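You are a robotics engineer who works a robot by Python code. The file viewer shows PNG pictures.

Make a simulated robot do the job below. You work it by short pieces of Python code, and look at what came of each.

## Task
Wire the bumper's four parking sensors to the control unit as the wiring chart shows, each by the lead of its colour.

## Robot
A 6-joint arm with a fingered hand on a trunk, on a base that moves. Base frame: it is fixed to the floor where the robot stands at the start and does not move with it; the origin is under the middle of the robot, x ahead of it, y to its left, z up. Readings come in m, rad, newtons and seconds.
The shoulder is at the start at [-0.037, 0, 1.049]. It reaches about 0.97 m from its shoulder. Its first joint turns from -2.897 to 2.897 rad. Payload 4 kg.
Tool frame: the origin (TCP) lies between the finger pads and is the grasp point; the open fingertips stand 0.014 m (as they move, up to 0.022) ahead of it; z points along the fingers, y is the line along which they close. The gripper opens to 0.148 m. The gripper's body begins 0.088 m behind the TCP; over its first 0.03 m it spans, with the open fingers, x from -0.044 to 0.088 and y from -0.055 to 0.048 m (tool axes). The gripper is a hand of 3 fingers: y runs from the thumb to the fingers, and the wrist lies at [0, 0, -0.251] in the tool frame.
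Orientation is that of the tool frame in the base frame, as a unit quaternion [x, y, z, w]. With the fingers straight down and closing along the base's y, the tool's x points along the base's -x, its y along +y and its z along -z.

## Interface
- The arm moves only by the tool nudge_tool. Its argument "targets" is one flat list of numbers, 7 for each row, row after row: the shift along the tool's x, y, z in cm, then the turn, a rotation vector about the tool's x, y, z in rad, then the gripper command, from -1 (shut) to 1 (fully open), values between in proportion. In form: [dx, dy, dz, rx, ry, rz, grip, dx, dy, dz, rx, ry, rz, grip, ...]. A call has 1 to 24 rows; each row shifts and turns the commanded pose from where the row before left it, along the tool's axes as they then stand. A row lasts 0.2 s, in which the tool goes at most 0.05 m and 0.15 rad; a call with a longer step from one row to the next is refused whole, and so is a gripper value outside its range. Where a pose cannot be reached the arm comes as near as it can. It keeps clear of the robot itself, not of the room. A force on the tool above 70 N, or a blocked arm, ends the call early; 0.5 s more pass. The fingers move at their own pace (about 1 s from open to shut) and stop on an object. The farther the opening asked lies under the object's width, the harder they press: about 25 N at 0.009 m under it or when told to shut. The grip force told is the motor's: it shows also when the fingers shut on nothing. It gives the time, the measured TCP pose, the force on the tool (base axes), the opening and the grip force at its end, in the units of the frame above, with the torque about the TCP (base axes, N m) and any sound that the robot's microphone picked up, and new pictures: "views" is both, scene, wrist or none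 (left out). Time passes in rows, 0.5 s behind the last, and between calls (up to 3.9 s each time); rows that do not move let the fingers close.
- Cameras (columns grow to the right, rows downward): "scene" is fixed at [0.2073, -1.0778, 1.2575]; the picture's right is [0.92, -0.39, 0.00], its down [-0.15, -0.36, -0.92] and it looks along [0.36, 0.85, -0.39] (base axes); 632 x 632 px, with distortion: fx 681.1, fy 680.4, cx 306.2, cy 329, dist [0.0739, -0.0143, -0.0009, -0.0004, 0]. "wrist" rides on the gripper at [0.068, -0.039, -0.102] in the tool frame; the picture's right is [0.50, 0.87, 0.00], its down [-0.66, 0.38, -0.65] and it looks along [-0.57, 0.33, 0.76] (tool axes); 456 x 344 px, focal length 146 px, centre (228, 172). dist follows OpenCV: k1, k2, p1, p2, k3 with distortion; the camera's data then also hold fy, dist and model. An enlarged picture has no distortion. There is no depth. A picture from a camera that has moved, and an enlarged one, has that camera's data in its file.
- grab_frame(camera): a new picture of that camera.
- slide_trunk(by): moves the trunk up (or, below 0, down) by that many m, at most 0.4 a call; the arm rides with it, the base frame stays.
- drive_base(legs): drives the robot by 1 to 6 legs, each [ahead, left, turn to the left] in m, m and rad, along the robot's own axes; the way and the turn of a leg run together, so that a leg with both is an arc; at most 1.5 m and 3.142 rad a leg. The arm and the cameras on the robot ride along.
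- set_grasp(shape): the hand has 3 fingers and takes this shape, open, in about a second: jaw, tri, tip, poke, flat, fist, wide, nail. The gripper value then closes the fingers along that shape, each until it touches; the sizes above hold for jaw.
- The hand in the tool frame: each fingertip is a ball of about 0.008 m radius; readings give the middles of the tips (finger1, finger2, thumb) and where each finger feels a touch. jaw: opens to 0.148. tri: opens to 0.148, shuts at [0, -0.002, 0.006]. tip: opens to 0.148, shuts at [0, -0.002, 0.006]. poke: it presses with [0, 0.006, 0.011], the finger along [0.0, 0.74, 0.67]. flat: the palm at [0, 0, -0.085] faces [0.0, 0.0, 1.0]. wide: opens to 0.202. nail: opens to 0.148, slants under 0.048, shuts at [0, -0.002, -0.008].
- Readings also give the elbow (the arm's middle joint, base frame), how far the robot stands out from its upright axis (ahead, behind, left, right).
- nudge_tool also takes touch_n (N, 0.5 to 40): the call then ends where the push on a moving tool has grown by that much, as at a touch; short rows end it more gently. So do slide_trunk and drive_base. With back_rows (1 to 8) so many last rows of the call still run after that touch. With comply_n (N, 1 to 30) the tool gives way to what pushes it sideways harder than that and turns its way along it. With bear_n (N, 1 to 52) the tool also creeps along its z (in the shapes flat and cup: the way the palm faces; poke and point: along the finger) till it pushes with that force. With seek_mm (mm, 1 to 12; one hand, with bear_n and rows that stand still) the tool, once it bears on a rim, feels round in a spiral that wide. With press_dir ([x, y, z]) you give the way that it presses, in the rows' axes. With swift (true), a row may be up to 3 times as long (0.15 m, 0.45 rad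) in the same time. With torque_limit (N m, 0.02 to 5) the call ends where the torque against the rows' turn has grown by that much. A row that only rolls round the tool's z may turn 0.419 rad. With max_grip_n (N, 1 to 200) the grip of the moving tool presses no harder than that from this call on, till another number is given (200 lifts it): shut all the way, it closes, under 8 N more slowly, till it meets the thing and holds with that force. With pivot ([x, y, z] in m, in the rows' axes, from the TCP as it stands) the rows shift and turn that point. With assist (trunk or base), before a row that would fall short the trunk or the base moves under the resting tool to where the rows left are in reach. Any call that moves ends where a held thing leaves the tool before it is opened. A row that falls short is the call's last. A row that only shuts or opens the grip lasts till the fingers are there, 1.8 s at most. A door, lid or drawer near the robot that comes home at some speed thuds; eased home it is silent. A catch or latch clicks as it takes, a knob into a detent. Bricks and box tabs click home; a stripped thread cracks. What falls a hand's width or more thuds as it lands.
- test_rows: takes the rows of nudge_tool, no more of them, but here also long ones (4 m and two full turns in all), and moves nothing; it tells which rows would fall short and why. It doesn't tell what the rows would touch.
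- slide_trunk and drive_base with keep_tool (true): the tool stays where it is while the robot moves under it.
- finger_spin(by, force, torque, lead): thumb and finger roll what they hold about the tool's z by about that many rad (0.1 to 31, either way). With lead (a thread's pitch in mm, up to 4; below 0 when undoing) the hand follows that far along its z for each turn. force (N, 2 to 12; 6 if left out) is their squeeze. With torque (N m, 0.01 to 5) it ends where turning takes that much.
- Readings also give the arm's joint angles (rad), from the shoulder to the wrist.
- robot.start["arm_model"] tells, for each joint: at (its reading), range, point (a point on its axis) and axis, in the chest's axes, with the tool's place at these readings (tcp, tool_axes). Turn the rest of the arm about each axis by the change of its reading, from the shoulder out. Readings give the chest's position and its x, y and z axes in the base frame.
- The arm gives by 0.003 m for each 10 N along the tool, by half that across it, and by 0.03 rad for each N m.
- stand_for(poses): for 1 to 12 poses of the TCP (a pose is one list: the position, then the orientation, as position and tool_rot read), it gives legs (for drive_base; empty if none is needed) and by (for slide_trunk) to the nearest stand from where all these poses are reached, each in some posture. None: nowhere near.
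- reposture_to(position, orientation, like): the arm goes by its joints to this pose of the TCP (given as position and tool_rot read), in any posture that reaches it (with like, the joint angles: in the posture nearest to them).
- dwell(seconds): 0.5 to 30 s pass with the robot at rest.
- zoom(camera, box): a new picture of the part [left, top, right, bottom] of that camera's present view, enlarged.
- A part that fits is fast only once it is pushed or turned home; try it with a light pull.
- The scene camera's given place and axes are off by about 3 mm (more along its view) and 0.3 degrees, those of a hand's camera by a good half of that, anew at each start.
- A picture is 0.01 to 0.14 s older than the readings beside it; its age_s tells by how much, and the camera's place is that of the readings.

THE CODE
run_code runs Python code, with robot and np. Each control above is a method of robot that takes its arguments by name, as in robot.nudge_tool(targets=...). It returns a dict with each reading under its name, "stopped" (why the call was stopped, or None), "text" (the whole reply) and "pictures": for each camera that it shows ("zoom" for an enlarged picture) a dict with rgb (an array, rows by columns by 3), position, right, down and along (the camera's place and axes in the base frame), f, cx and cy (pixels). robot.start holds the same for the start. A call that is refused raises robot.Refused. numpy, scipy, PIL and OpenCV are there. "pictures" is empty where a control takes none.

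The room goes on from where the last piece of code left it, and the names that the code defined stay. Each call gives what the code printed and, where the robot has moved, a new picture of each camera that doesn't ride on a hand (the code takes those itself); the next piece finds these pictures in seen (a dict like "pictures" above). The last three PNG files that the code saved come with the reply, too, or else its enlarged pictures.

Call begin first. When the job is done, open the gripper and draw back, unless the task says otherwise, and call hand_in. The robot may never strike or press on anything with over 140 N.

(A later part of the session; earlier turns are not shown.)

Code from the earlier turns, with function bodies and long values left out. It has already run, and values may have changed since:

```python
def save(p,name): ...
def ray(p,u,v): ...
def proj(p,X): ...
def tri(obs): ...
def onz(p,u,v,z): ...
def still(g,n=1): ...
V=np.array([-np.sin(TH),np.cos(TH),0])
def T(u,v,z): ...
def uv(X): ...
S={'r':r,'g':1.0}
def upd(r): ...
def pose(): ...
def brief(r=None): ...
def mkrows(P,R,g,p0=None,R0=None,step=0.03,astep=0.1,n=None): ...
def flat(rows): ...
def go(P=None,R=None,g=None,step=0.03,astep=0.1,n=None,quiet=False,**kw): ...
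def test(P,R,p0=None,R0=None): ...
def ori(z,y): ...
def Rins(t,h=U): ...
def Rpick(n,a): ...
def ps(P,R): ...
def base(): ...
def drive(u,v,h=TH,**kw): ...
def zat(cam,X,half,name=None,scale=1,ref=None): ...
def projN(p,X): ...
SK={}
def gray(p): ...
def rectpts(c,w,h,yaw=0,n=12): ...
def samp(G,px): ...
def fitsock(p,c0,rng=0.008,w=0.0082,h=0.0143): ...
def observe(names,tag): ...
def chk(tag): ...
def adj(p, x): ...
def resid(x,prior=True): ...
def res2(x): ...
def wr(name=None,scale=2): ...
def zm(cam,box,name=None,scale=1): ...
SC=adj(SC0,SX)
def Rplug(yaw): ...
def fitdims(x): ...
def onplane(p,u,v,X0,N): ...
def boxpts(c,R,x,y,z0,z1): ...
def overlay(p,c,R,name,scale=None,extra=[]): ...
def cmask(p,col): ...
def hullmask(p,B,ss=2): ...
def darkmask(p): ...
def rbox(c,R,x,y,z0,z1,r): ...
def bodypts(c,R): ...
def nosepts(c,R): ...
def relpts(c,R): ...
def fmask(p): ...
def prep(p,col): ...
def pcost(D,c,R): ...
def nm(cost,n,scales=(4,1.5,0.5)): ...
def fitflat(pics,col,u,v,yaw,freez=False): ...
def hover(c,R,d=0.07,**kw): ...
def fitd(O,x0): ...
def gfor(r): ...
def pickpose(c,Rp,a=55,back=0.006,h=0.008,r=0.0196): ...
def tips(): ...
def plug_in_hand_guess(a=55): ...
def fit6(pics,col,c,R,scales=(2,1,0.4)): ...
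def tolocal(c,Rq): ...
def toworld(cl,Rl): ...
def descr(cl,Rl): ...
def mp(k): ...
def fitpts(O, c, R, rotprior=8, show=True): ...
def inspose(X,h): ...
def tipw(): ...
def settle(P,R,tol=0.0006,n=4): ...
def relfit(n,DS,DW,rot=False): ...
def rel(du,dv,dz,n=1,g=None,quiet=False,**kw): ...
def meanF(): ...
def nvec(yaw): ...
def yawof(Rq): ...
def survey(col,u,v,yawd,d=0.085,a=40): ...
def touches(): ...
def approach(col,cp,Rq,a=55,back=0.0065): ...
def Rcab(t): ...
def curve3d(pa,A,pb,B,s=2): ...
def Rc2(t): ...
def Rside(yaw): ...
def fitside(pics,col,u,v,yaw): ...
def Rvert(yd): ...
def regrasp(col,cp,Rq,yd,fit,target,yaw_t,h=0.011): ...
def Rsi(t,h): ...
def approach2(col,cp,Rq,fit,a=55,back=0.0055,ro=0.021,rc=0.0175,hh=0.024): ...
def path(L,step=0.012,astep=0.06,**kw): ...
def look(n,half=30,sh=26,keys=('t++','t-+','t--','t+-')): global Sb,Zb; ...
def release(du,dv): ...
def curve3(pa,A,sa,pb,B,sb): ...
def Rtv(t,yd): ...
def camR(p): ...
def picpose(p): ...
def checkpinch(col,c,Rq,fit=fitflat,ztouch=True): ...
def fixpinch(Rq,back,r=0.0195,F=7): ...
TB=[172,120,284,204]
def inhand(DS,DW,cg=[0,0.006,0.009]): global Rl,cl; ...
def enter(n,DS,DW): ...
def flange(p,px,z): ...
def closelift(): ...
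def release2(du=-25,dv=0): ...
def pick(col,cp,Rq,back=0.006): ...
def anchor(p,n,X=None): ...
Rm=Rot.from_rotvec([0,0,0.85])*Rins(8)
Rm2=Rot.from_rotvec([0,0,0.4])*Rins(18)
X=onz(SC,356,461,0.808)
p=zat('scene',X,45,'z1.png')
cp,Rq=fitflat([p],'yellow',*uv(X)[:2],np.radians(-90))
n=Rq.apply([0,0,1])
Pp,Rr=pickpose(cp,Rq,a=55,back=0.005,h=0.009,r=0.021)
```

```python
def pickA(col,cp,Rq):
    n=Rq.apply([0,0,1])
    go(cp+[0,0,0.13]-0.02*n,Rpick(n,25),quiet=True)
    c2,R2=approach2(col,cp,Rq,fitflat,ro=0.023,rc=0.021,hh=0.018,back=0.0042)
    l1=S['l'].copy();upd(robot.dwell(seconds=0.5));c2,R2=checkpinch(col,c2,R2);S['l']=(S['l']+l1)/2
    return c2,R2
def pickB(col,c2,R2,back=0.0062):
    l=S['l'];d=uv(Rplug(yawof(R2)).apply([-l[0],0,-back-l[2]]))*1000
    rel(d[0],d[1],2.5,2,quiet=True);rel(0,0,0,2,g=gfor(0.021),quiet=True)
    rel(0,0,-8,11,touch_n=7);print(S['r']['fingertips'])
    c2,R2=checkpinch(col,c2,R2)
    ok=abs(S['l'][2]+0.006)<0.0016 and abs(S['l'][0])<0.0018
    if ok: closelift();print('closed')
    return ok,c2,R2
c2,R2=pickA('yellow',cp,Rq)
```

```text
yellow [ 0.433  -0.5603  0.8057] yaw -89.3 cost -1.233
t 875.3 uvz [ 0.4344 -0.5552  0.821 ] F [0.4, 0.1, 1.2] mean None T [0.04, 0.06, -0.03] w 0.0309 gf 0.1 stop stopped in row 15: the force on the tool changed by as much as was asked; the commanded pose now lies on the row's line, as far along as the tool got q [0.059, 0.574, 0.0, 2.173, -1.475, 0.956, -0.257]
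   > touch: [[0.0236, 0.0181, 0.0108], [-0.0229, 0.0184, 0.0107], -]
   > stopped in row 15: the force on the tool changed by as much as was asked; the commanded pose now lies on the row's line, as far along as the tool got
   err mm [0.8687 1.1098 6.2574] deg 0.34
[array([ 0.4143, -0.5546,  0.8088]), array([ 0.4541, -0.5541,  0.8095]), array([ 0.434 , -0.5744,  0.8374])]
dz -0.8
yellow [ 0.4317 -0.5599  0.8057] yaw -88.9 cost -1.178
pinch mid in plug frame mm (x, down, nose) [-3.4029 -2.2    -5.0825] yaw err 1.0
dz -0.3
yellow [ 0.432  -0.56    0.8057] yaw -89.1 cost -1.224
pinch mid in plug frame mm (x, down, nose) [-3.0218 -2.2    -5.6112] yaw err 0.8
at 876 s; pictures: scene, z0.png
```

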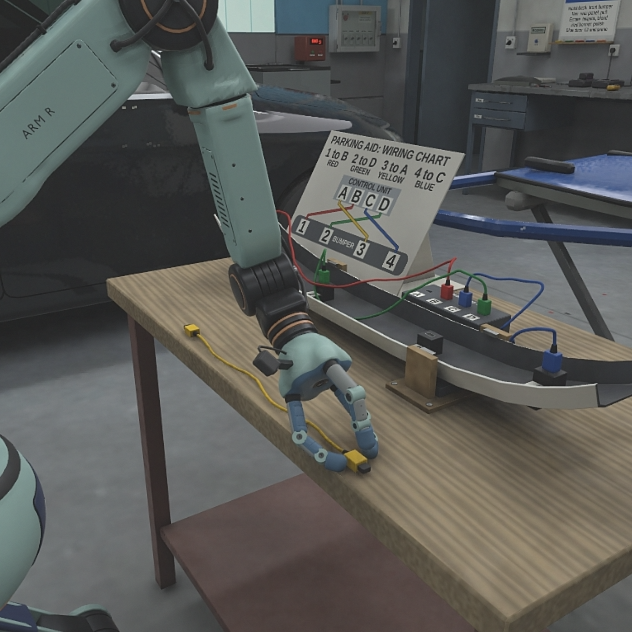

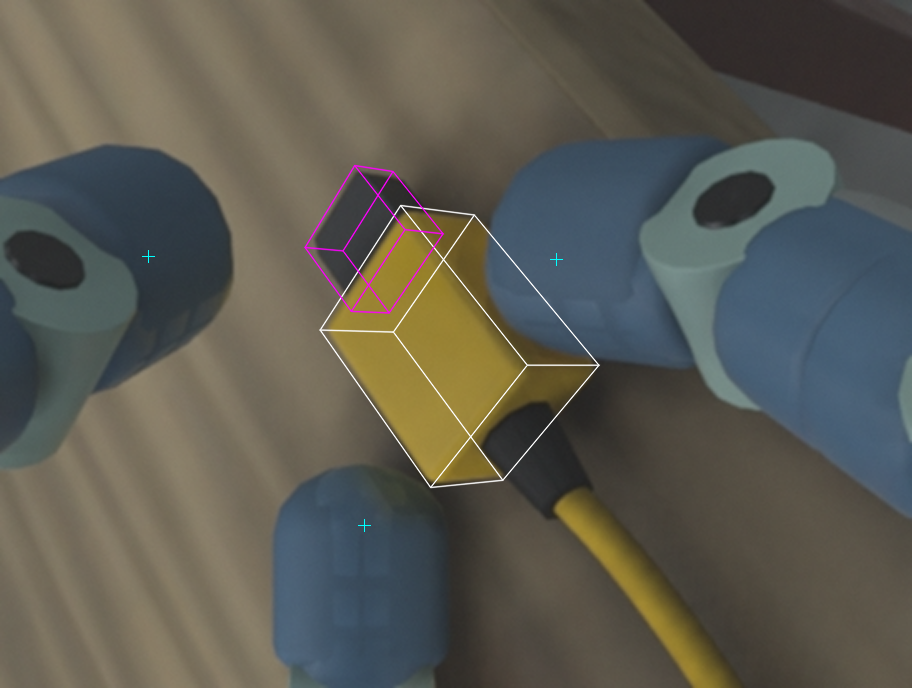

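```python
ok,c2,R2=pickB('yellow',c2,R2,back=0.0058);print(ok)
```

```text
t 880.2 uvz [ 0.4316 -0.5551  0.8206] F [-0.4, -1.5, 5.2] mean None T [-0.03, 0.01, 0.02] w 0.0262 gf 0.1 stop stopped in row 10: the force on the tool changed by as much as was asked; the commanded pose now lies on the row's line, as far along as the tool got q [0.056, 0.576, 0.0, 2.182, -1.482, 0.958, -0.244]
   > touch: [[0.0202, 0.0172, 0.0114], [-0.0211, 0.0168, 0.0107], -]
   > stopped in row 10: the force on the tool changed by as much as was asked; the commanded pose now lies on the row's line, as far along as the tool got
   moved mm [-0.1443  0.3304 -0.6   ]
[[0.018, 0.0093, 0.0048], [-0.0178, 0.0099, 0.0062], [-0.0001, -0.0208, 0.0063]]
dz -1.3
yellow [ 0.4317 -0.5603  0.8057] yaw -88.6 cost -1.18
pinch mid in plug frame mm (x, down, nose) [-0.8508 -2.2    -7.496 ] yaw err 1.1
t 883.1 uvz [ 0.43   -0.5559  0.8182] F [0.6, 0.4, -0.1] mean [0.01, 0.02, 1.2] T [-0.03, 0.0, 0.01] w 0.0089 gf 11.8 stop None q [0.059, 0.579, 0.0, 2.182, -1.485, 0.955, -0.239]
   > touch: [[0.0094, 0.006, 0.005], [-0.0092, 0.0061, 0.0047], [0.0, 0.0009, 0.0073]]
   moved mm [-1.6697 -0.8199 -2.4   ]
[[0.0137, 0.0063, 0.0044], [-0.0141, 0.0061, 0.0053], [0.0004, -0.0038, 0.0034]]
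t 884.6 uvz [ 0.4312 -0.555   0.8401] F [0.2, -0.1, 0.7] mean None T [0.03, 0.02, -0.01] w 0.0097 gf 12.1 stop None q [0.059, 0.522, 0.0, 2.194, -1.454, 0.96, -0.295]
   > touch: [[0.0089, 0.0067, 0.0056], [-0.0096, 0.0069, 0.0046], [-0.0008, 0.0008, 0.0076]]
   moved mm [ 1.2759  0.8901 21.9   ]
[[0.0137, 0.0063, 0.0044], [-0.0141, 0.0061, 0.0053], [0.0004, -0.0038, 0.0034]]
[[0.0137, 0.0063, 0.0044], [-0.0141, 0.0061, 0.0053], [0.0004, -0.0038, 0.0034]] touch: [[0.009, 0.0057, 0.0043], [-0.0093, 0.0062, 0.005], [0.0004, 0.0009, 0.0076]] 0.0097
closed
True
at 888 s; pictures: scene, z0.png, z1.png, z2.png
```

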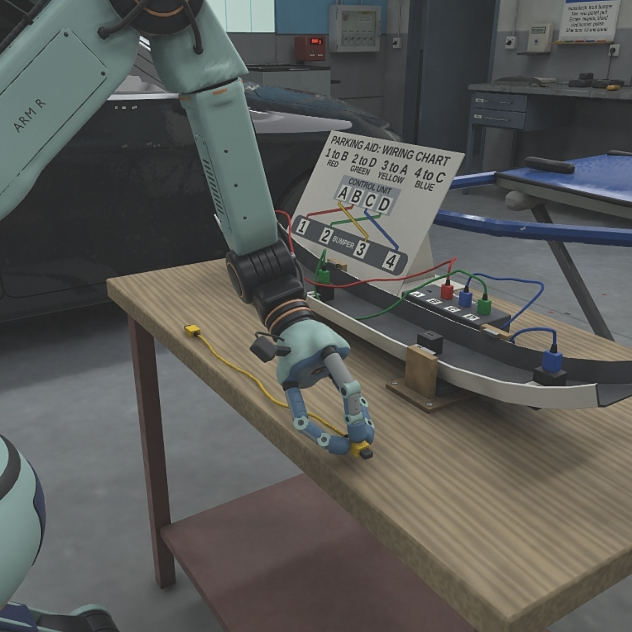

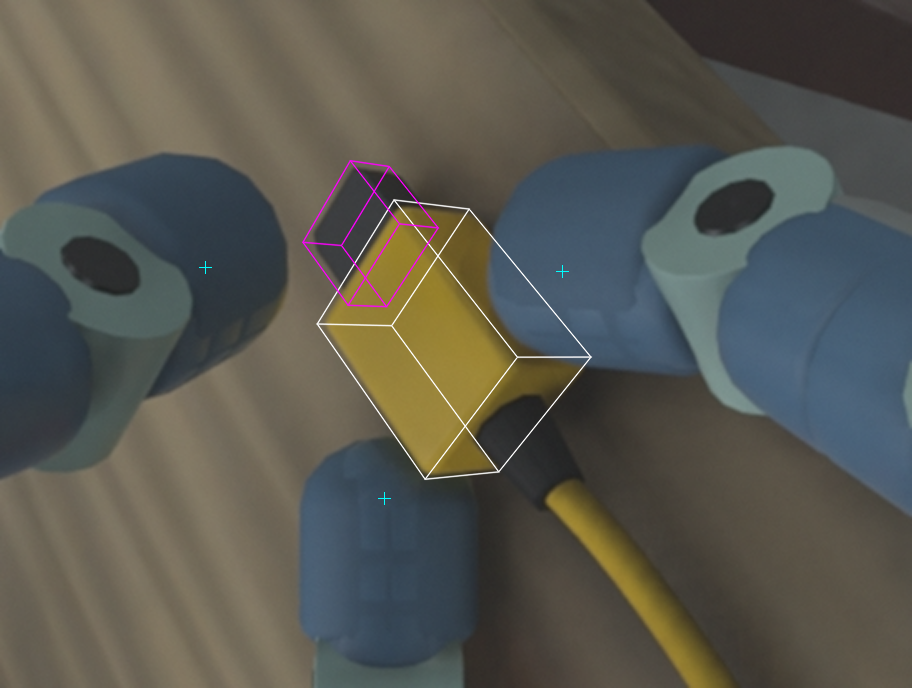

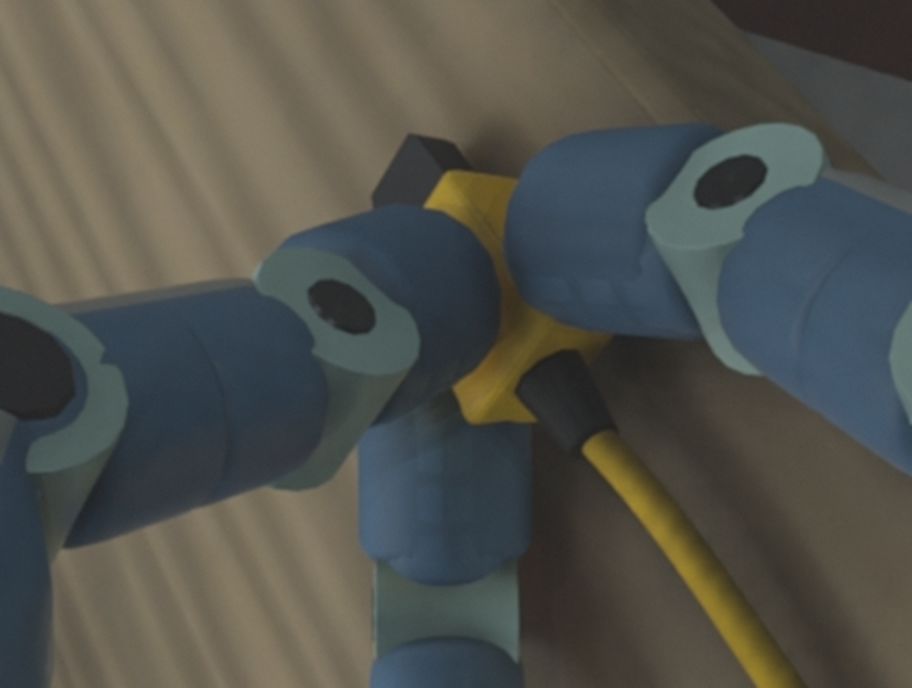

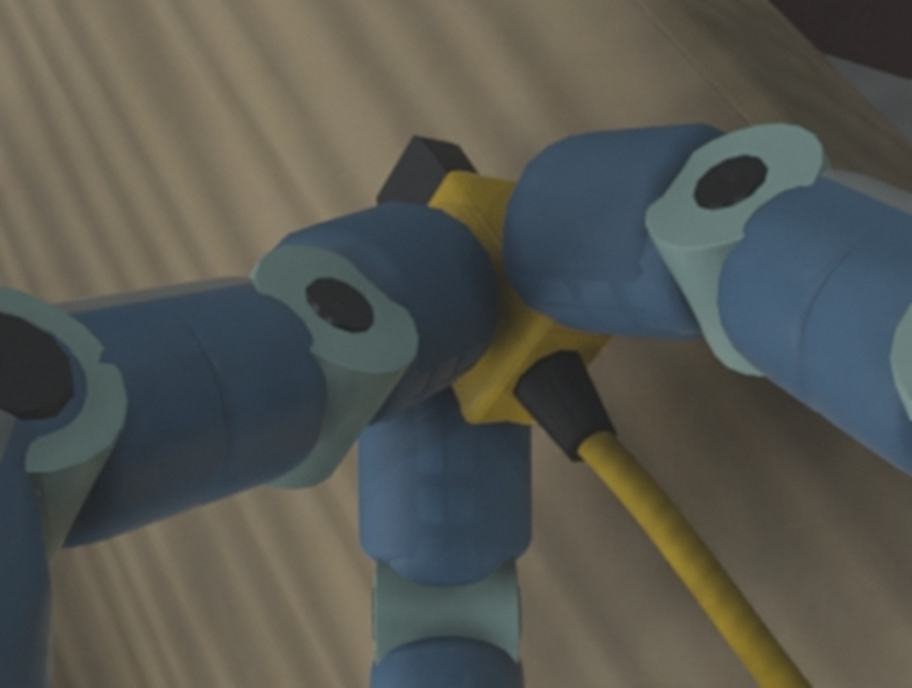

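```python
path([(T(0.45,-0.545,0.92),Rpick(-V,40)),(T(0.52,-0.50,0.99),Rm)],step=0.010)
zm('scene',[160,150,520,510],'z1.png');wr('z0.png')
```

```text
t 893.8 uvz [ 0.5183 -0.5019  0.9916] F [0.5, 0.3, -0.8] mean None T [-0.01, -0.03, 0.02] w 0.0098 gf 12.2 stop None q [0.454, 0.234, 0.0, 1.689, 0.246, 1.035, -1.421]
   > touch: [[0.0099, 0.0059, 0.0044], [-0.0088, 0.0058, 0.0054], [0.0007, 0.0015, 0.0072]]
[[0.0137, 0.0063, 0.0044], [-0.0141, 0.0061, 0.0053], [0.0004, -0.0038, 0.0034]]
at 894 s; pictures: scene, z1.png, z0.png
```

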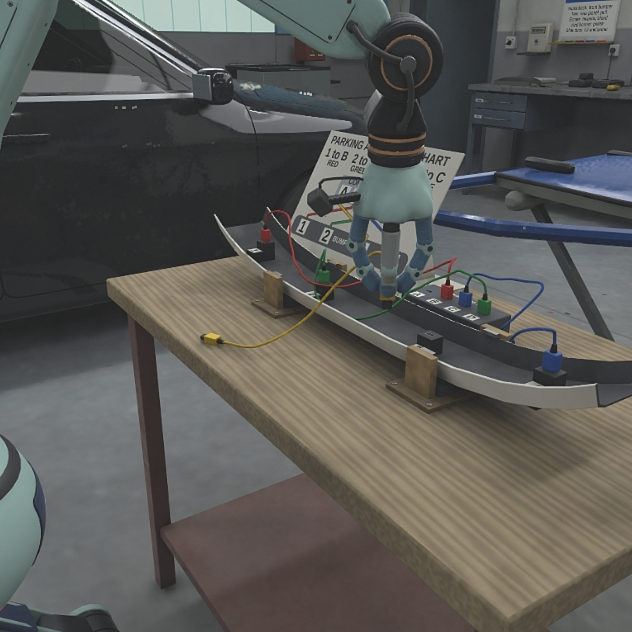

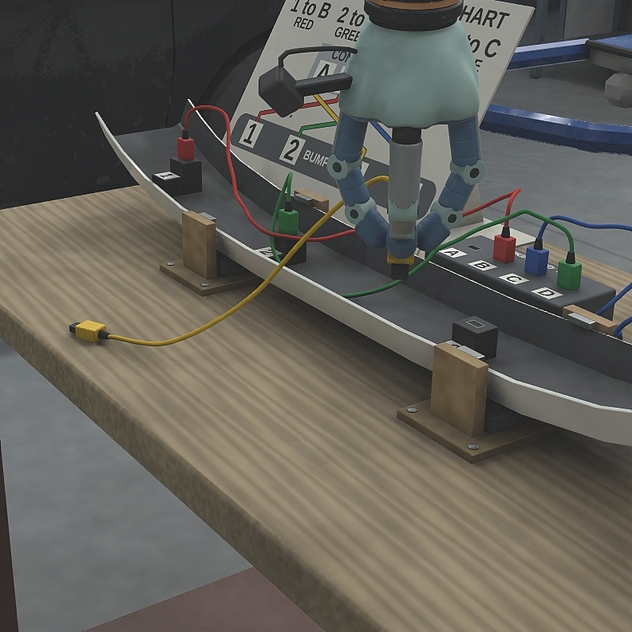

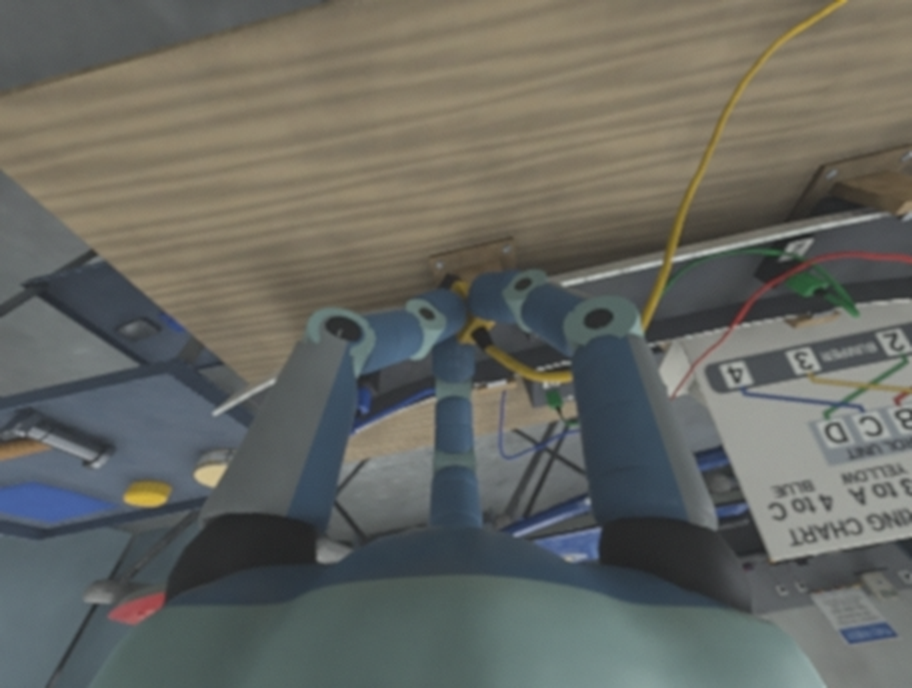

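```python
path([(T(0.60,-0.44,0.98),Rm2),(SK['3']+T(-0.012,0,0.085),Rins(28))],step=0.008,touch_n=2.5)
Zb=zm('wrist',TB,'z0.png',2);Sb=zat('scene',pose()[0]-[0,0,0.01],24,'z1.png')
```

```text
t 902.1 uvz [ 0.6663 -0.4163  0.9401] F [0.0, -0.5, -0.8] mean None T [-0.02, 0.02, -0.01] w 0.0098 gf 11.9 stop None q [0.185, 0.358, 0.0, 1.714, 0.276, 0.424, -0.401]
   > touch: [[0.0091, 0.0056, 0.0035], [-0.0093, 0.0067, 0.0056], [0.0006, 0.0012, 0.0073]]
[[0.0144, 0.0053, 0.0038], [-0.0141, 0.0061, 0.0053], [0.0004, -0.0038, 0.0034]]
at 902 s; pictures: scene, z0.png, z1.png
```

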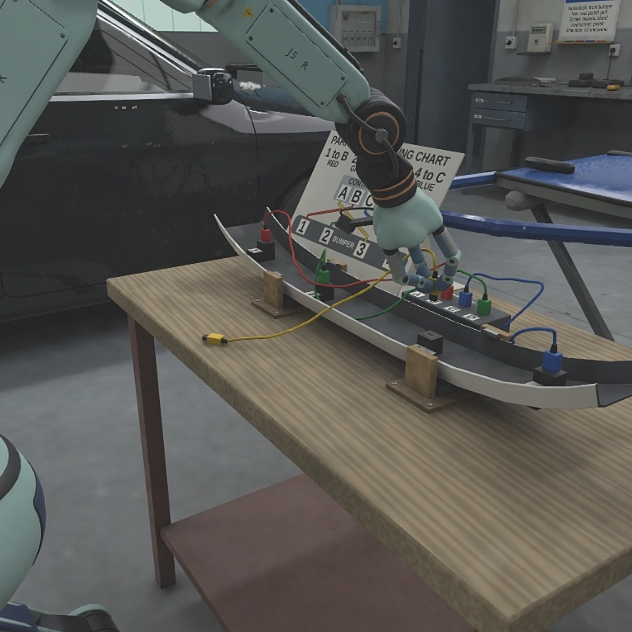

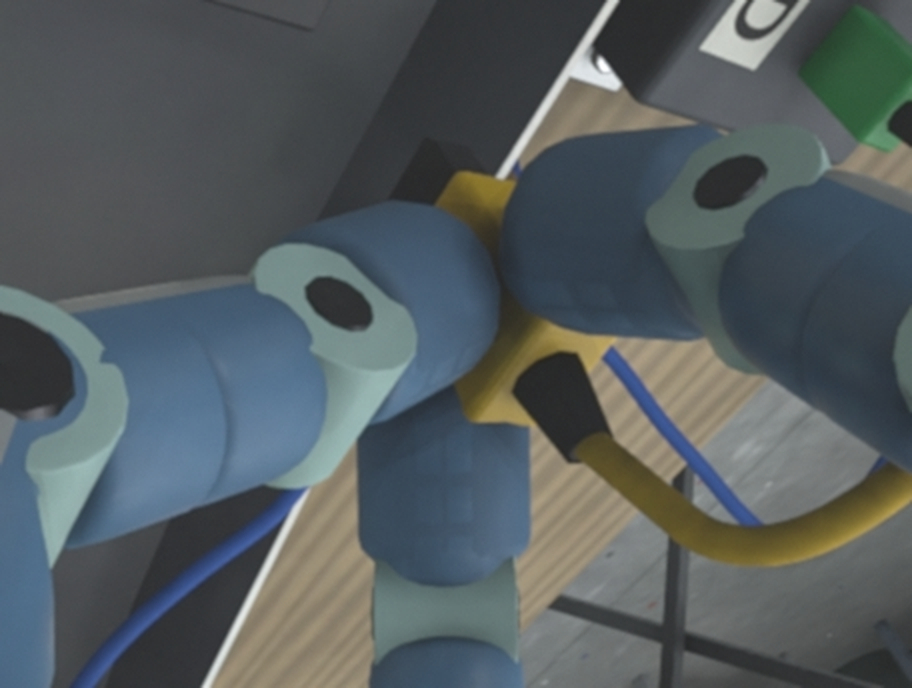

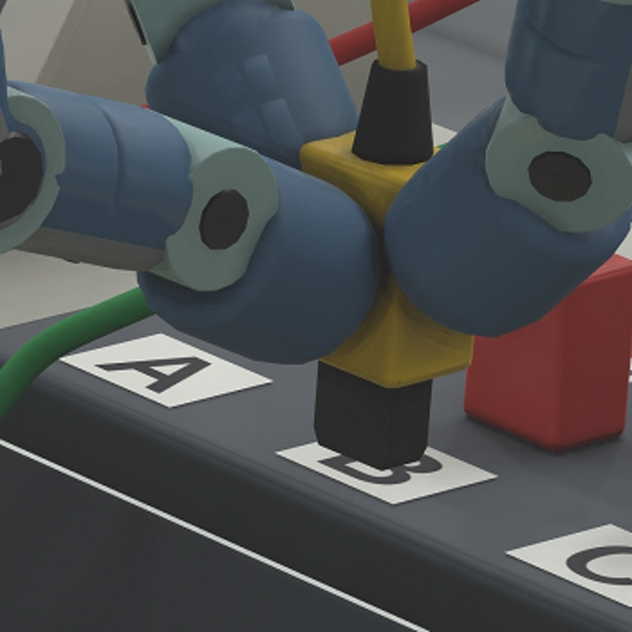

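```python
DS={'t--':(381,469),'t+-':(317,443),'t-+':(422,458),'f--':(391,388),'f-+':(472,367),'b+-':(302,144)}
DW={'t+-':(427,139),'t++':(469,149),'f+-':(461,171),'b--':(471,421),'b++':(615,337),'relend':(591,448)}
inhand(DS,DW)
P,R=inspose(SK['3'],0.025);print(uv(P),uv(R.apply([0,0,1])))
go(P,R,step=0.004,astep=0.03,touch_n=3)
P,R=inspose(SK['3'],0.007)
go(P,R,step=0.002,astep=0.03,touch_n=3)
look('3',sh=21)
```

```text
res mm [ 0.1  0.1  0.2 -0.  -0.1  0.2  0.3 -0.1 -0.2  0.  -0.1 -0.3  0.2 -0.  -0.5 -0.2  0.4  0.2 -0.3  0.4  1.2 -1.1 -0.3  0. ] scene off [-0.1164  1.5177  1.5741]
local c [0.0004 0.007  0.0122] nose [ 0.0054 -0.4632  0.8862] angle from z 27.6 x [ 1.      0.0085 -0.0017] tip [ 0.0005 -0.0037  0.0325]
nose world [ 0.007   0.0025 -1.    ] x [0.0014 1.     0.0025]
local c [-0.0003  0.0064  0.013 ] nose [ 0.0036 -0.4638  0.8859] angle from z 27.6 x [ 1.      0.0073 -0.0003] tip [-0.0003 -0.0043  0.0334]
[ 0.667  -0.414   0.9139] [ 0.4638 -0.0039 -0.8859]
t 903.8 uvz [ 0.6672 -0.4143  0.9159] F [0.6, -0.3, 0.2] mean None T [0.0, -0.01, -0.02] w 0.0098 gf 11.9 stop None q [0.18, 0.396, 0.0, 1.73, 0.298, 0.377, -0.415]
   > touch: [[0.0096, 0.0057, 0.0041], [-0.0096, 0.006, 0.0049], [-0.0004, 0.0006, 0.0066]]
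   err mm [ 0.2046 -0.3287  1.9601] deg 0.38
t 906.2 uvz [ 0.6668 -0.4131  0.8957] F [-0.7, 0.0, -0.6] mean None T [0.03, -0.04, 0.02] w 0.0098 gf 11.9 stop None q [0.175, 0.429, 0.0, 1.738, 0.298, 0.339, -0.419]
   > touch: [[0.0088, 0.0068, 0.0045], [-0.0095, 0.0057, 0.0059], [0.0, 0.0005, 0.0073]]
   err mm [-0.3954  0.7713 -0.2399] deg 0.46
tip-socket mm (by readings) [-0.4773  0.71    6.6802]
wrist socket seen off [-1.3533  0.0359  0.    ] 8.1 at px [381. 235.] {'t++': (472, 241), 't-+': (417, 325), 't--': (368, 315), 't+-': (422, 228)}
scene socket seen off [-0.5913 -0.4758  0.    ] 92.8 at px [308. 429.] {'t++': (293, 340), 't-+': (362, 373), 't--': (318, 385), 't+-': (249, 352)}
at 906 s; pictures: scene, z0.png, z1.png
```

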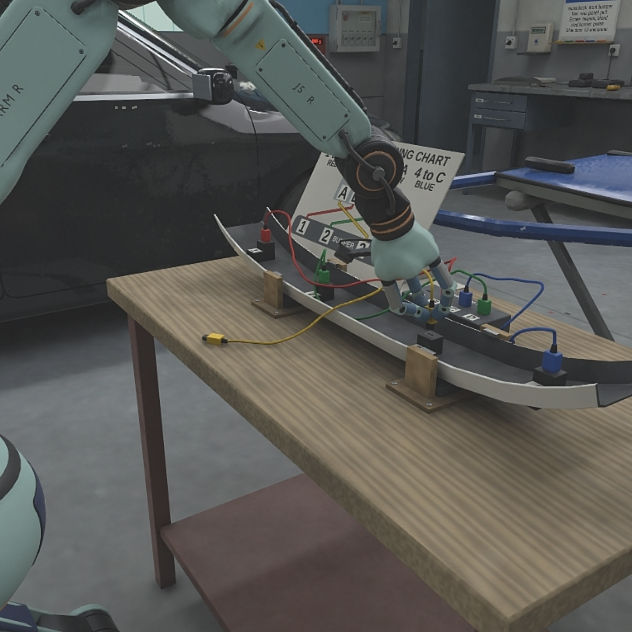

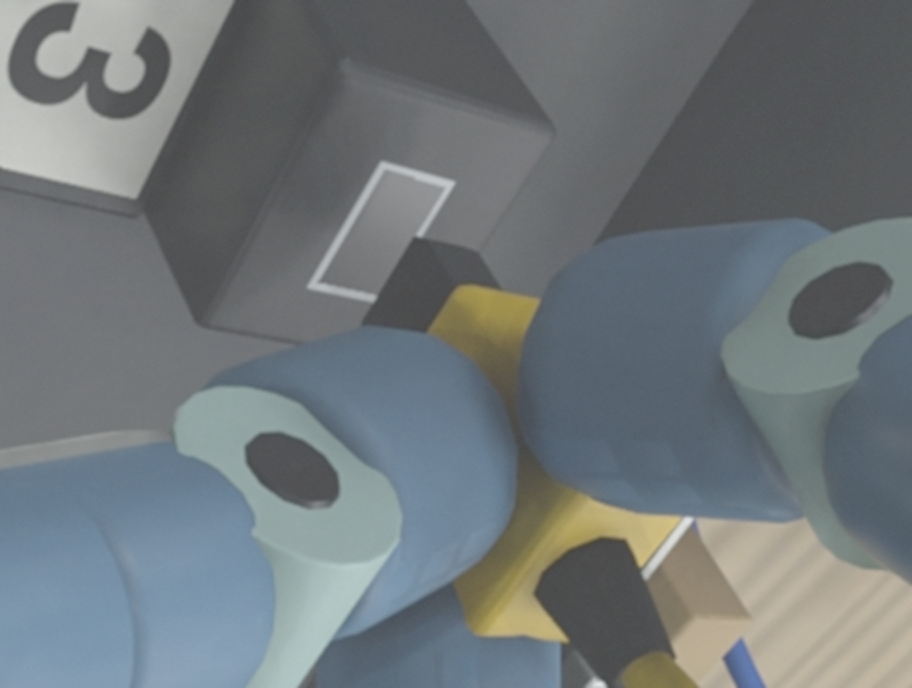

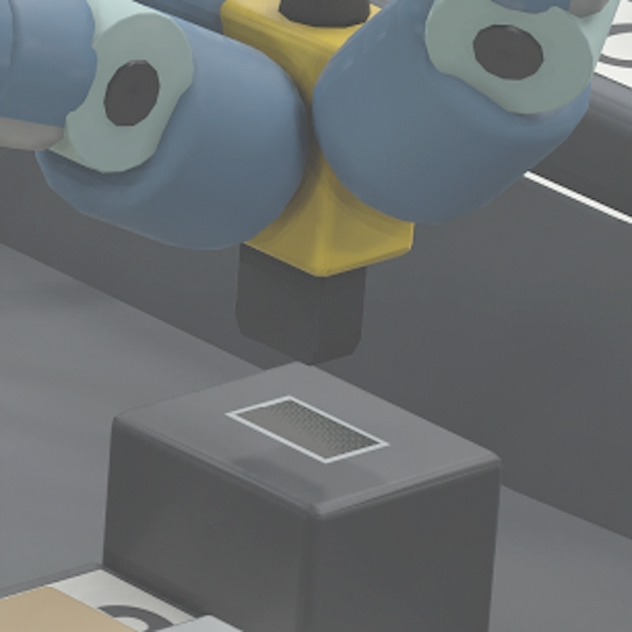

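```python
DS={'t--':(310,366),'t+-':(239,333),'t-+':(355,353),'f--':(322,278),'f-+':(412,254)}
DW={'t+-':(414,237),'t++':(472,250),'f+-':(459,284)}
d,RR=relfit('3',DS,DW);dd=uv(d)*1000
rel(-dd[0],-dd[1],-dd[2]+4.5,4,touch_n=3)
look('3',sh=21)
```

```text
res [-0.   0.1  0.2  0.  -0.1  0.2  0.1 -0.2 -0.2 -0.1  0.  -0.  -0.5 -0.   0.5  0.1]
tip rel socket mm [-1.3116  1.0657  9.0206] nose [-0.0071 -0.0037 -1.    ] x [ 0.0081  1.     -0.0037]
t 907.4 uvz [ 0.6697 -0.4134  0.8902] F [0.8, 0.4, -0.2] mean None T [0.01, 0.02, -0.01] w 0.0098 gf 11.7 stop None q [0.175, 0.442, 0.0, 1.73, 0.3, 0.335, -0.421]
   > touch: [[0.0098, 0.006, 0.0039], [-0.0093, 0.0062, 0.0048], [0.0003, 0.0017, 0.0075]]
   moved mm [ 2.8901 -0.3117 -5.5   ]
tip-socket mm (by readings) [2.4128 0.3984 1.1802]
wrist socket seen off [-0.9569  1.09    0.    ] 15.6 at px [390. 247.] {'t++': (473, 230), 't-+': (419, 315), 't--': (369, 305), 't+-': (423, 218)}
scene socket seen off [-0.6067 -0.4738  0.    ] 73.1 at px [308. 399.] {'t++': (313, 356), 't-+': (382, 390), 't--': (338, 402), 't+-': (269, 368)}
at 907 s; pictures: scene, z0.png, z1.png
```

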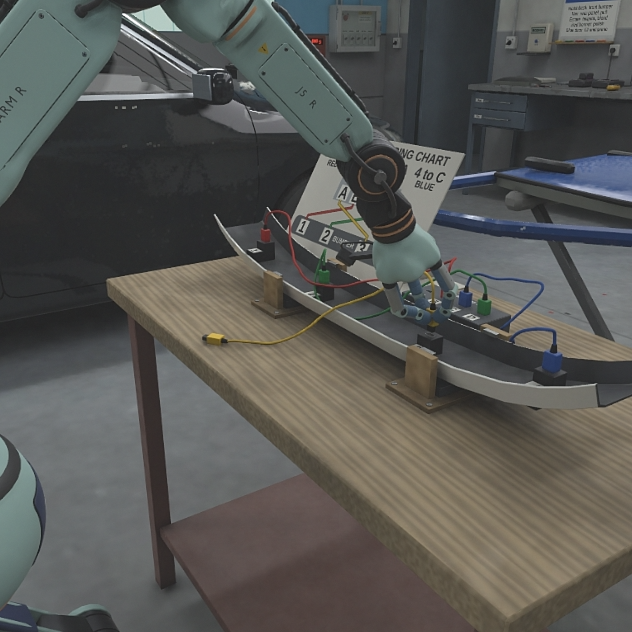

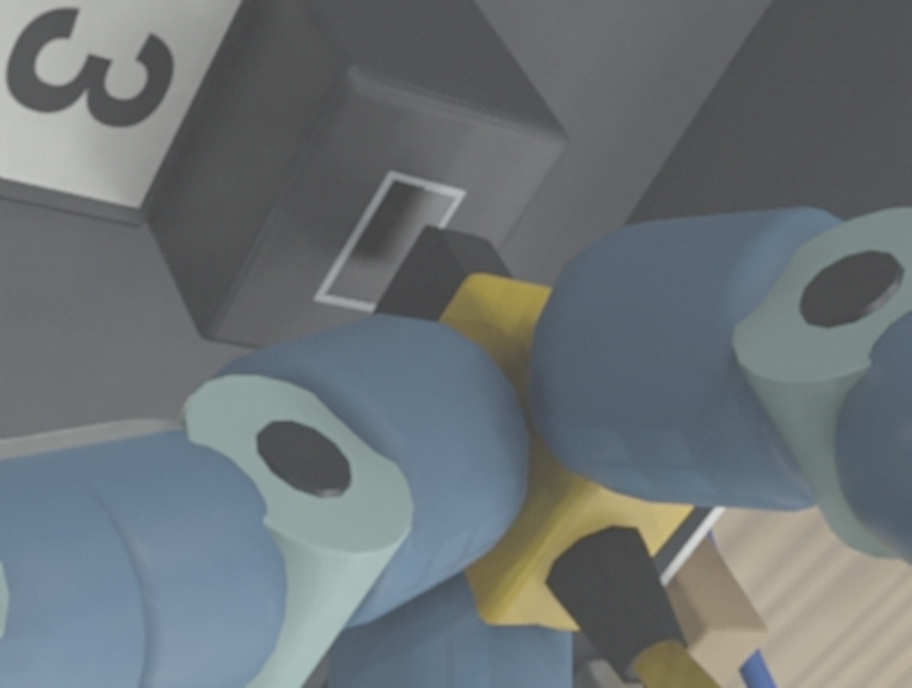

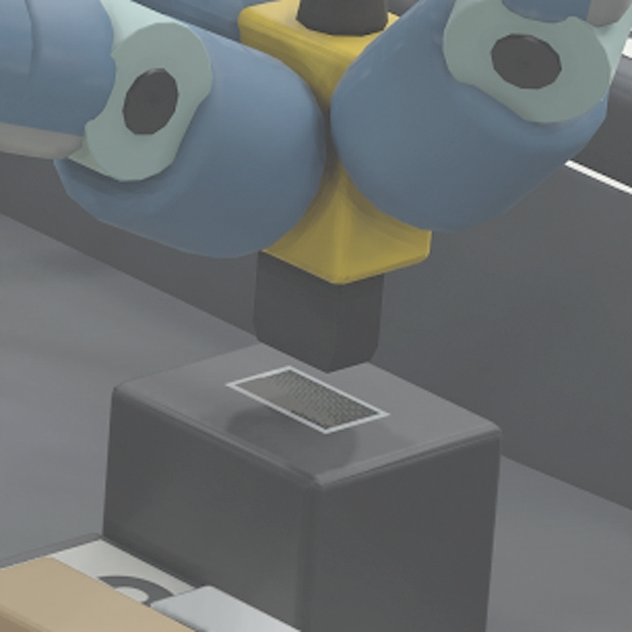

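```python
DS={'t--':(327,373),'t+-':(256,340),'t-+':(372,360),'f--':(339,285),'f-+':(430,261)}
DW={'t+-':(426,226),'t++':(484,239),'f+-':(471,273)}
enter('3',DS,DW)
```

```text
res [ 0.   0.   0.2 -0.  -0.1  0.1  0.2 -0.2 -0.3 -0.1 -0.  -0.  -0.6 -0.1  0.5  0.1]
tip rel socket mm [1.119  0.7282 4.6963] nose [-0.0071 -0.0037 -1.    ] x [ 0.0081  1.     -0.0037]
t 910.7 uvz [ 0.6665 -0.4139  0.882 ] F [0.1, 0.4, -0.5] mean None T [0.02, -0.01, -0.02] w 0.0097 gf 11.9 stop stopped in row 11: the force on the tool changed by as much as was asked; the commanded pose now lies on the row's line, as far along as the tool got q [0.176, 0.454, 0.0, 1.74, 0.326, 0.314, -0.449]
   > touch: [[0.0094, 0.0061, 0.0056], [-0.0082, 0.0058, 0.0048], [0.0001, 0.0019, 0.0069]]
   > stopped in row 11: the force on the tool changed by as much as was asked; the commanded pose now lies on the row's line, as far along as the tool got
   moved mm [-0.6405  1.5361 -8.4   ]
tip-socket mm (by readings) [-0.7262 -0.0655 -7.0234]
wrist socket seen off [-0.9423  0.2931  0.    ] 2.3 at px [414. 284.] {'t++': (437, 198), 't-+': (381, 283), 't--': (331, 273), 't+-': (386, 185)}
scene socket seen off [-0.6874  4.0809  0.    ] -1.8 at px [284. 334.] {'t++': (292, 380), 't-+': (348, 408), 't--': (312, 417), 't+-': (257, 390)}
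at 911 s; pictures: scene, z0.png, z1.png
```

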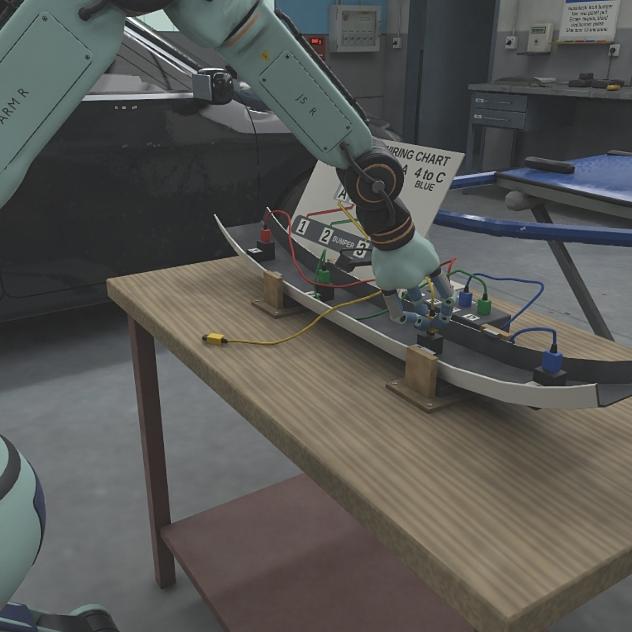

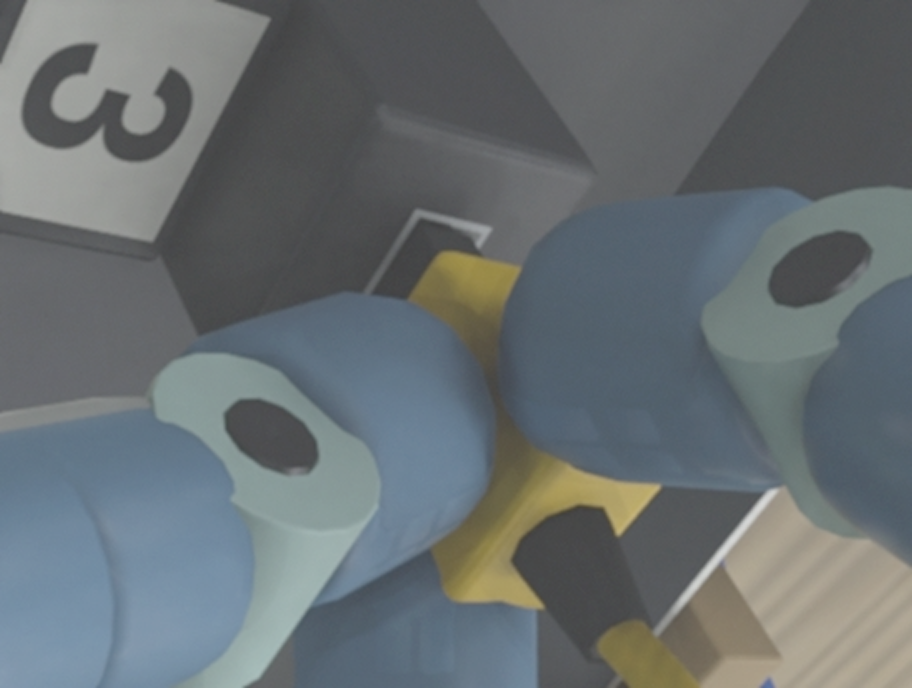

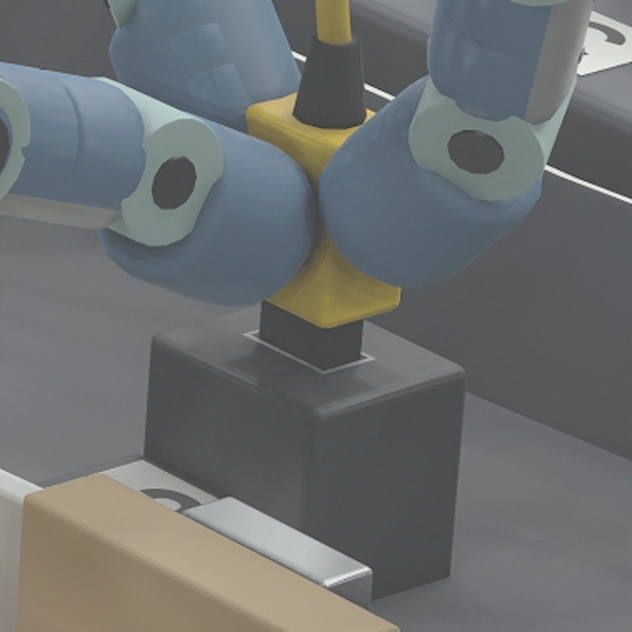

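```python
rel(0,0,0,2,max_grip_n=20,quiet=True)
r=rel(0,0,-15,18,touch_n=17)
Sb=zat('scene',SK['3']+[0,0,0.01],30,'z1.png')
```

```text
t 915.2 uvz [ 0.6667 -0.4145  0.8752] F [-2.7, 1.9, 10.0] mean None T [0.06, -0.08, -0.01] w 0.0102 gf 20.4 stop None q [0.176, 0.469, 0.0, 1.747, 0.36, 0.29, -0.483]
   > touch: [[0.009, 0.0061, 0.0036], [-0.0092, 0.0053, 0.0038], [0.0003, 0.0018, 0.0064]]
   > heard: snap
   moved mm [ 0.0741 -0.7242 -6.5   ]
at 915 s; pictures: scene, z1.png
```

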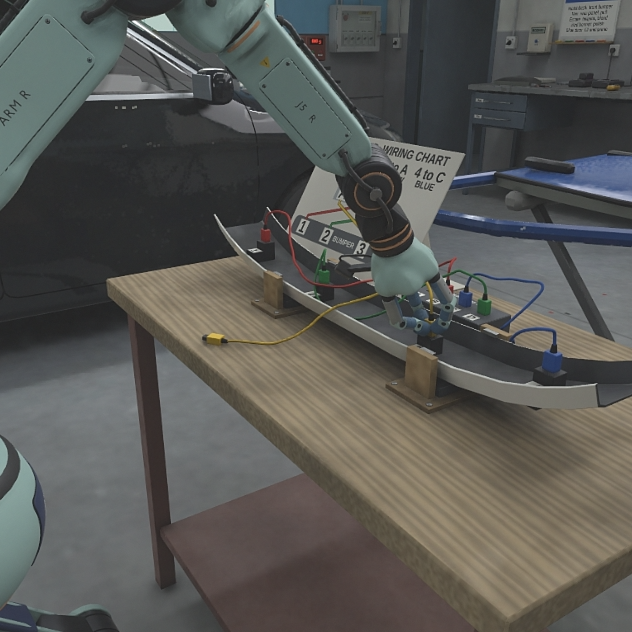

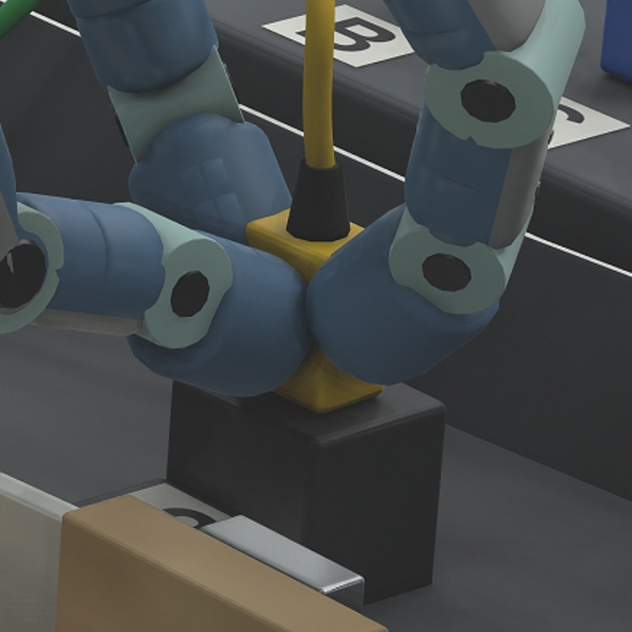

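```python
rel(0,0,-4,7,touch_n=8)
release2(du=-15)
Sb=zat('scene',SK['3']+[0,0,0.01],30,'z1.png');wr('z0.png');zm('scene',[180,200,500,520],'z2.png')
```

```text
t 916.8 uvz [ 0.6667 -0.4159  0.873 ] F [-1.4, 1.2, 17.4] mean None T [0.12, -0.09, -0.01] w 0.0108 gf 20.0 stop None q [0.178, 0.471, 0.0, 1.749, 0.372, 0.283, -0.496]
   > touch: [[0.0096, 0.0057, 0.0049], [-0.0085, 0.0058, 0.004], [0.0002, 0.0018, 0.0044]]
   moved mm [-0.0311 -1.3149 -2.2   ]
t 917.8 uvz [ 0.6671 -0.4154  0.8745] F [1.2, 0.6, 4.8] mean None T [0.09, 0.01, 0.03] w 0.0108 gf 20.0 stop None q [0.176, 0.468, 0.0, 1.747, 0.354, 0.293, -0.476]
   > touch: [[0.0089, 0.0061, 0.0041], [-0.0094, 0.0062, 0.0037], [0.0001, 0.002, 0.0057]]
   moved mm [0.383  0.4396 1.5   ]
t 920.3 uvz [ 0.6678 -0.4141  0.8766] F [-0.1, -0.1, 0.7] mean None T [0.0, -0.01, 0.02] w 0.0255 gf 0.1 stop None q [0.175, 0.466, 0.0, 1.742, 0.337, 0.3, -0.459]
   moved mm [-0.0985  0.0175  3.8   ]
t 921.7 uvz [ 0.6648 -0.4155  0.8856] F [0.0, -0.3, 0.2] mean None T [0.0, 0.0, -0.03] w 0.0255 gf 0.1 stop None q [0.178, 0.443, 0.0, 1.749, 0.325, 0.316, -0.449]
   moved mm [-2.9914 -1.3971  9.    ]
t 926.5 uvz [ 0.6466 -0.4155  0.9827] F [-0.2, -0.1, 0.2] mean None T [0.01, 0.01, -0.03] w 0.0328 gf 0.0 stop None q [0.188, 0.26, 0.0, 1.74, 0.222, 0.504, -0.344]
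   moved mm [-14.4036  -1.5989  71.8   ]
at 926 s; pictures: scene, z1.png, z0.png, z2.png
```

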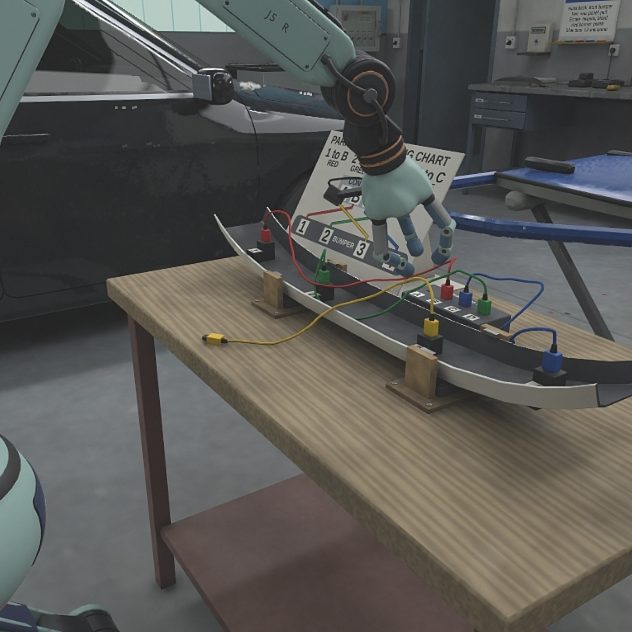

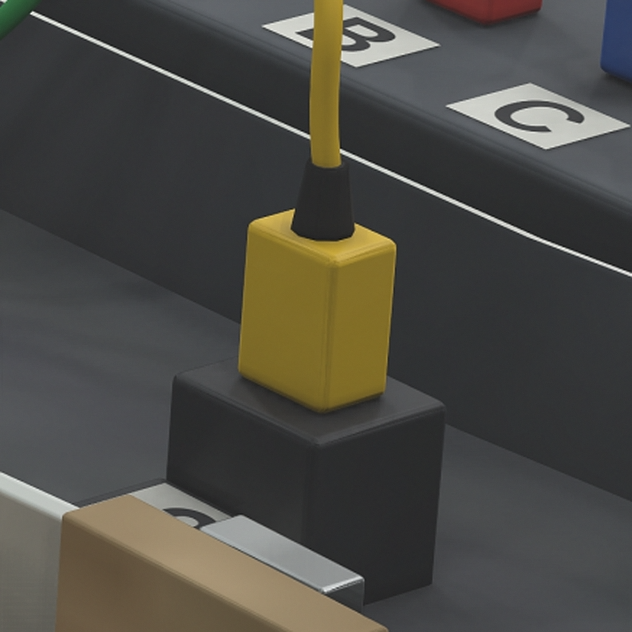

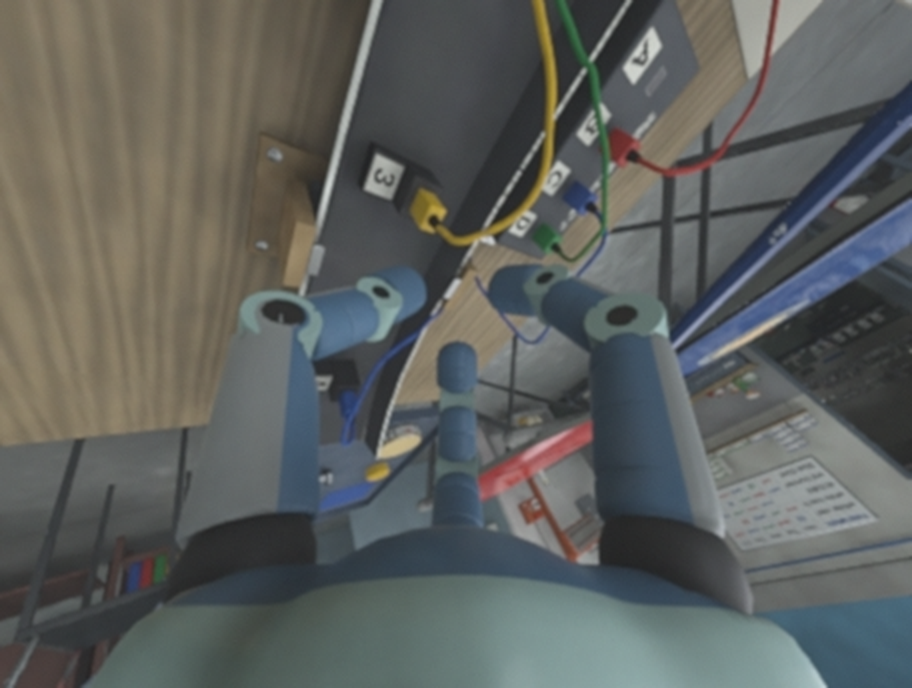

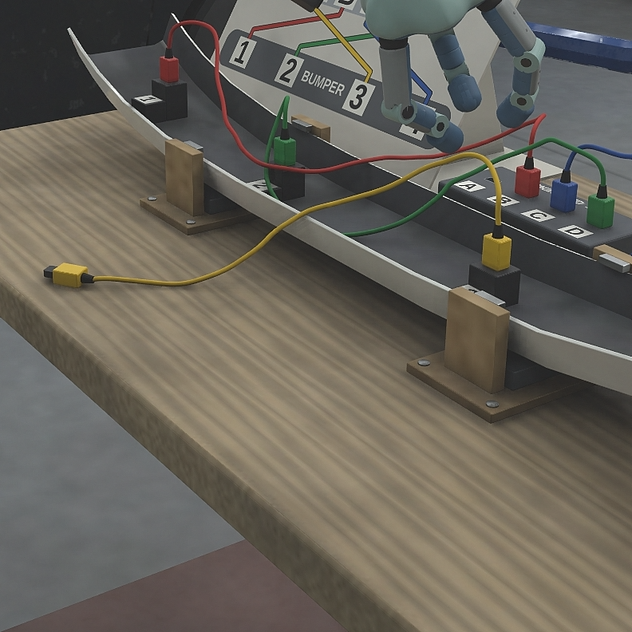

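```python
X=onz(SC,214,339.5,0.807);print(uv(X))
p=zat('scene',X,25,'z1.png');cp,Rq=fitflat([p],'yellow',*uv(X)[:2],np.radians(135));overlay(p,cp,Rq,'z1.png')
go(T(0.55,-0.38,1.04),Rins(10),quiet=True)
drive(0.06,-0.22)
go(cp+T(0.0,0,0.12),Rvert(np.degrees(yawof(Rq))-180+45),quiet=True);brief()
Zq=zat('wrist',cp,30);cp,Rq=fitflat([Zq,p],'yellow',*uv(cp)[:2],yawof(Rq));overlay(Zq,cp,Rq,'z0.png')
```

```text
[ 0.4487 -0.1547  0.807 ]
yellow [ 0.4528 -0.1526  0.8057] yaw 122.1 cost -1.318
t 929.5 uvz [ 0.5304 -0.2749  1.0388] F [0.0, 0.7, 0.5] mean None T [0.01, 0.01, 0.01] w 0.0328 gf 0.0 stop None q [0.129, 0.093, 0.0, 1.735, 0.054, 0.962, -0.148]
base [ 0.0623 -0.2211] 9.682986737710912
t 931.4 uvz [ 0.4533 -0.1511  0.9238] F [0.1, 0.3, -0.3] mean None T [-0.07, 0.01, 0.03] w 0.0328 gf 0.0 stop None q [-0.171, 0.161, 0.0, 2.002, -0.044, 0.799, 0.428]
yellow [ 0.4524 -0.1541  0.8057] yaw 122.4 cost -2.764
at 931 s; pictures: scene, z1.png, z0.png
```

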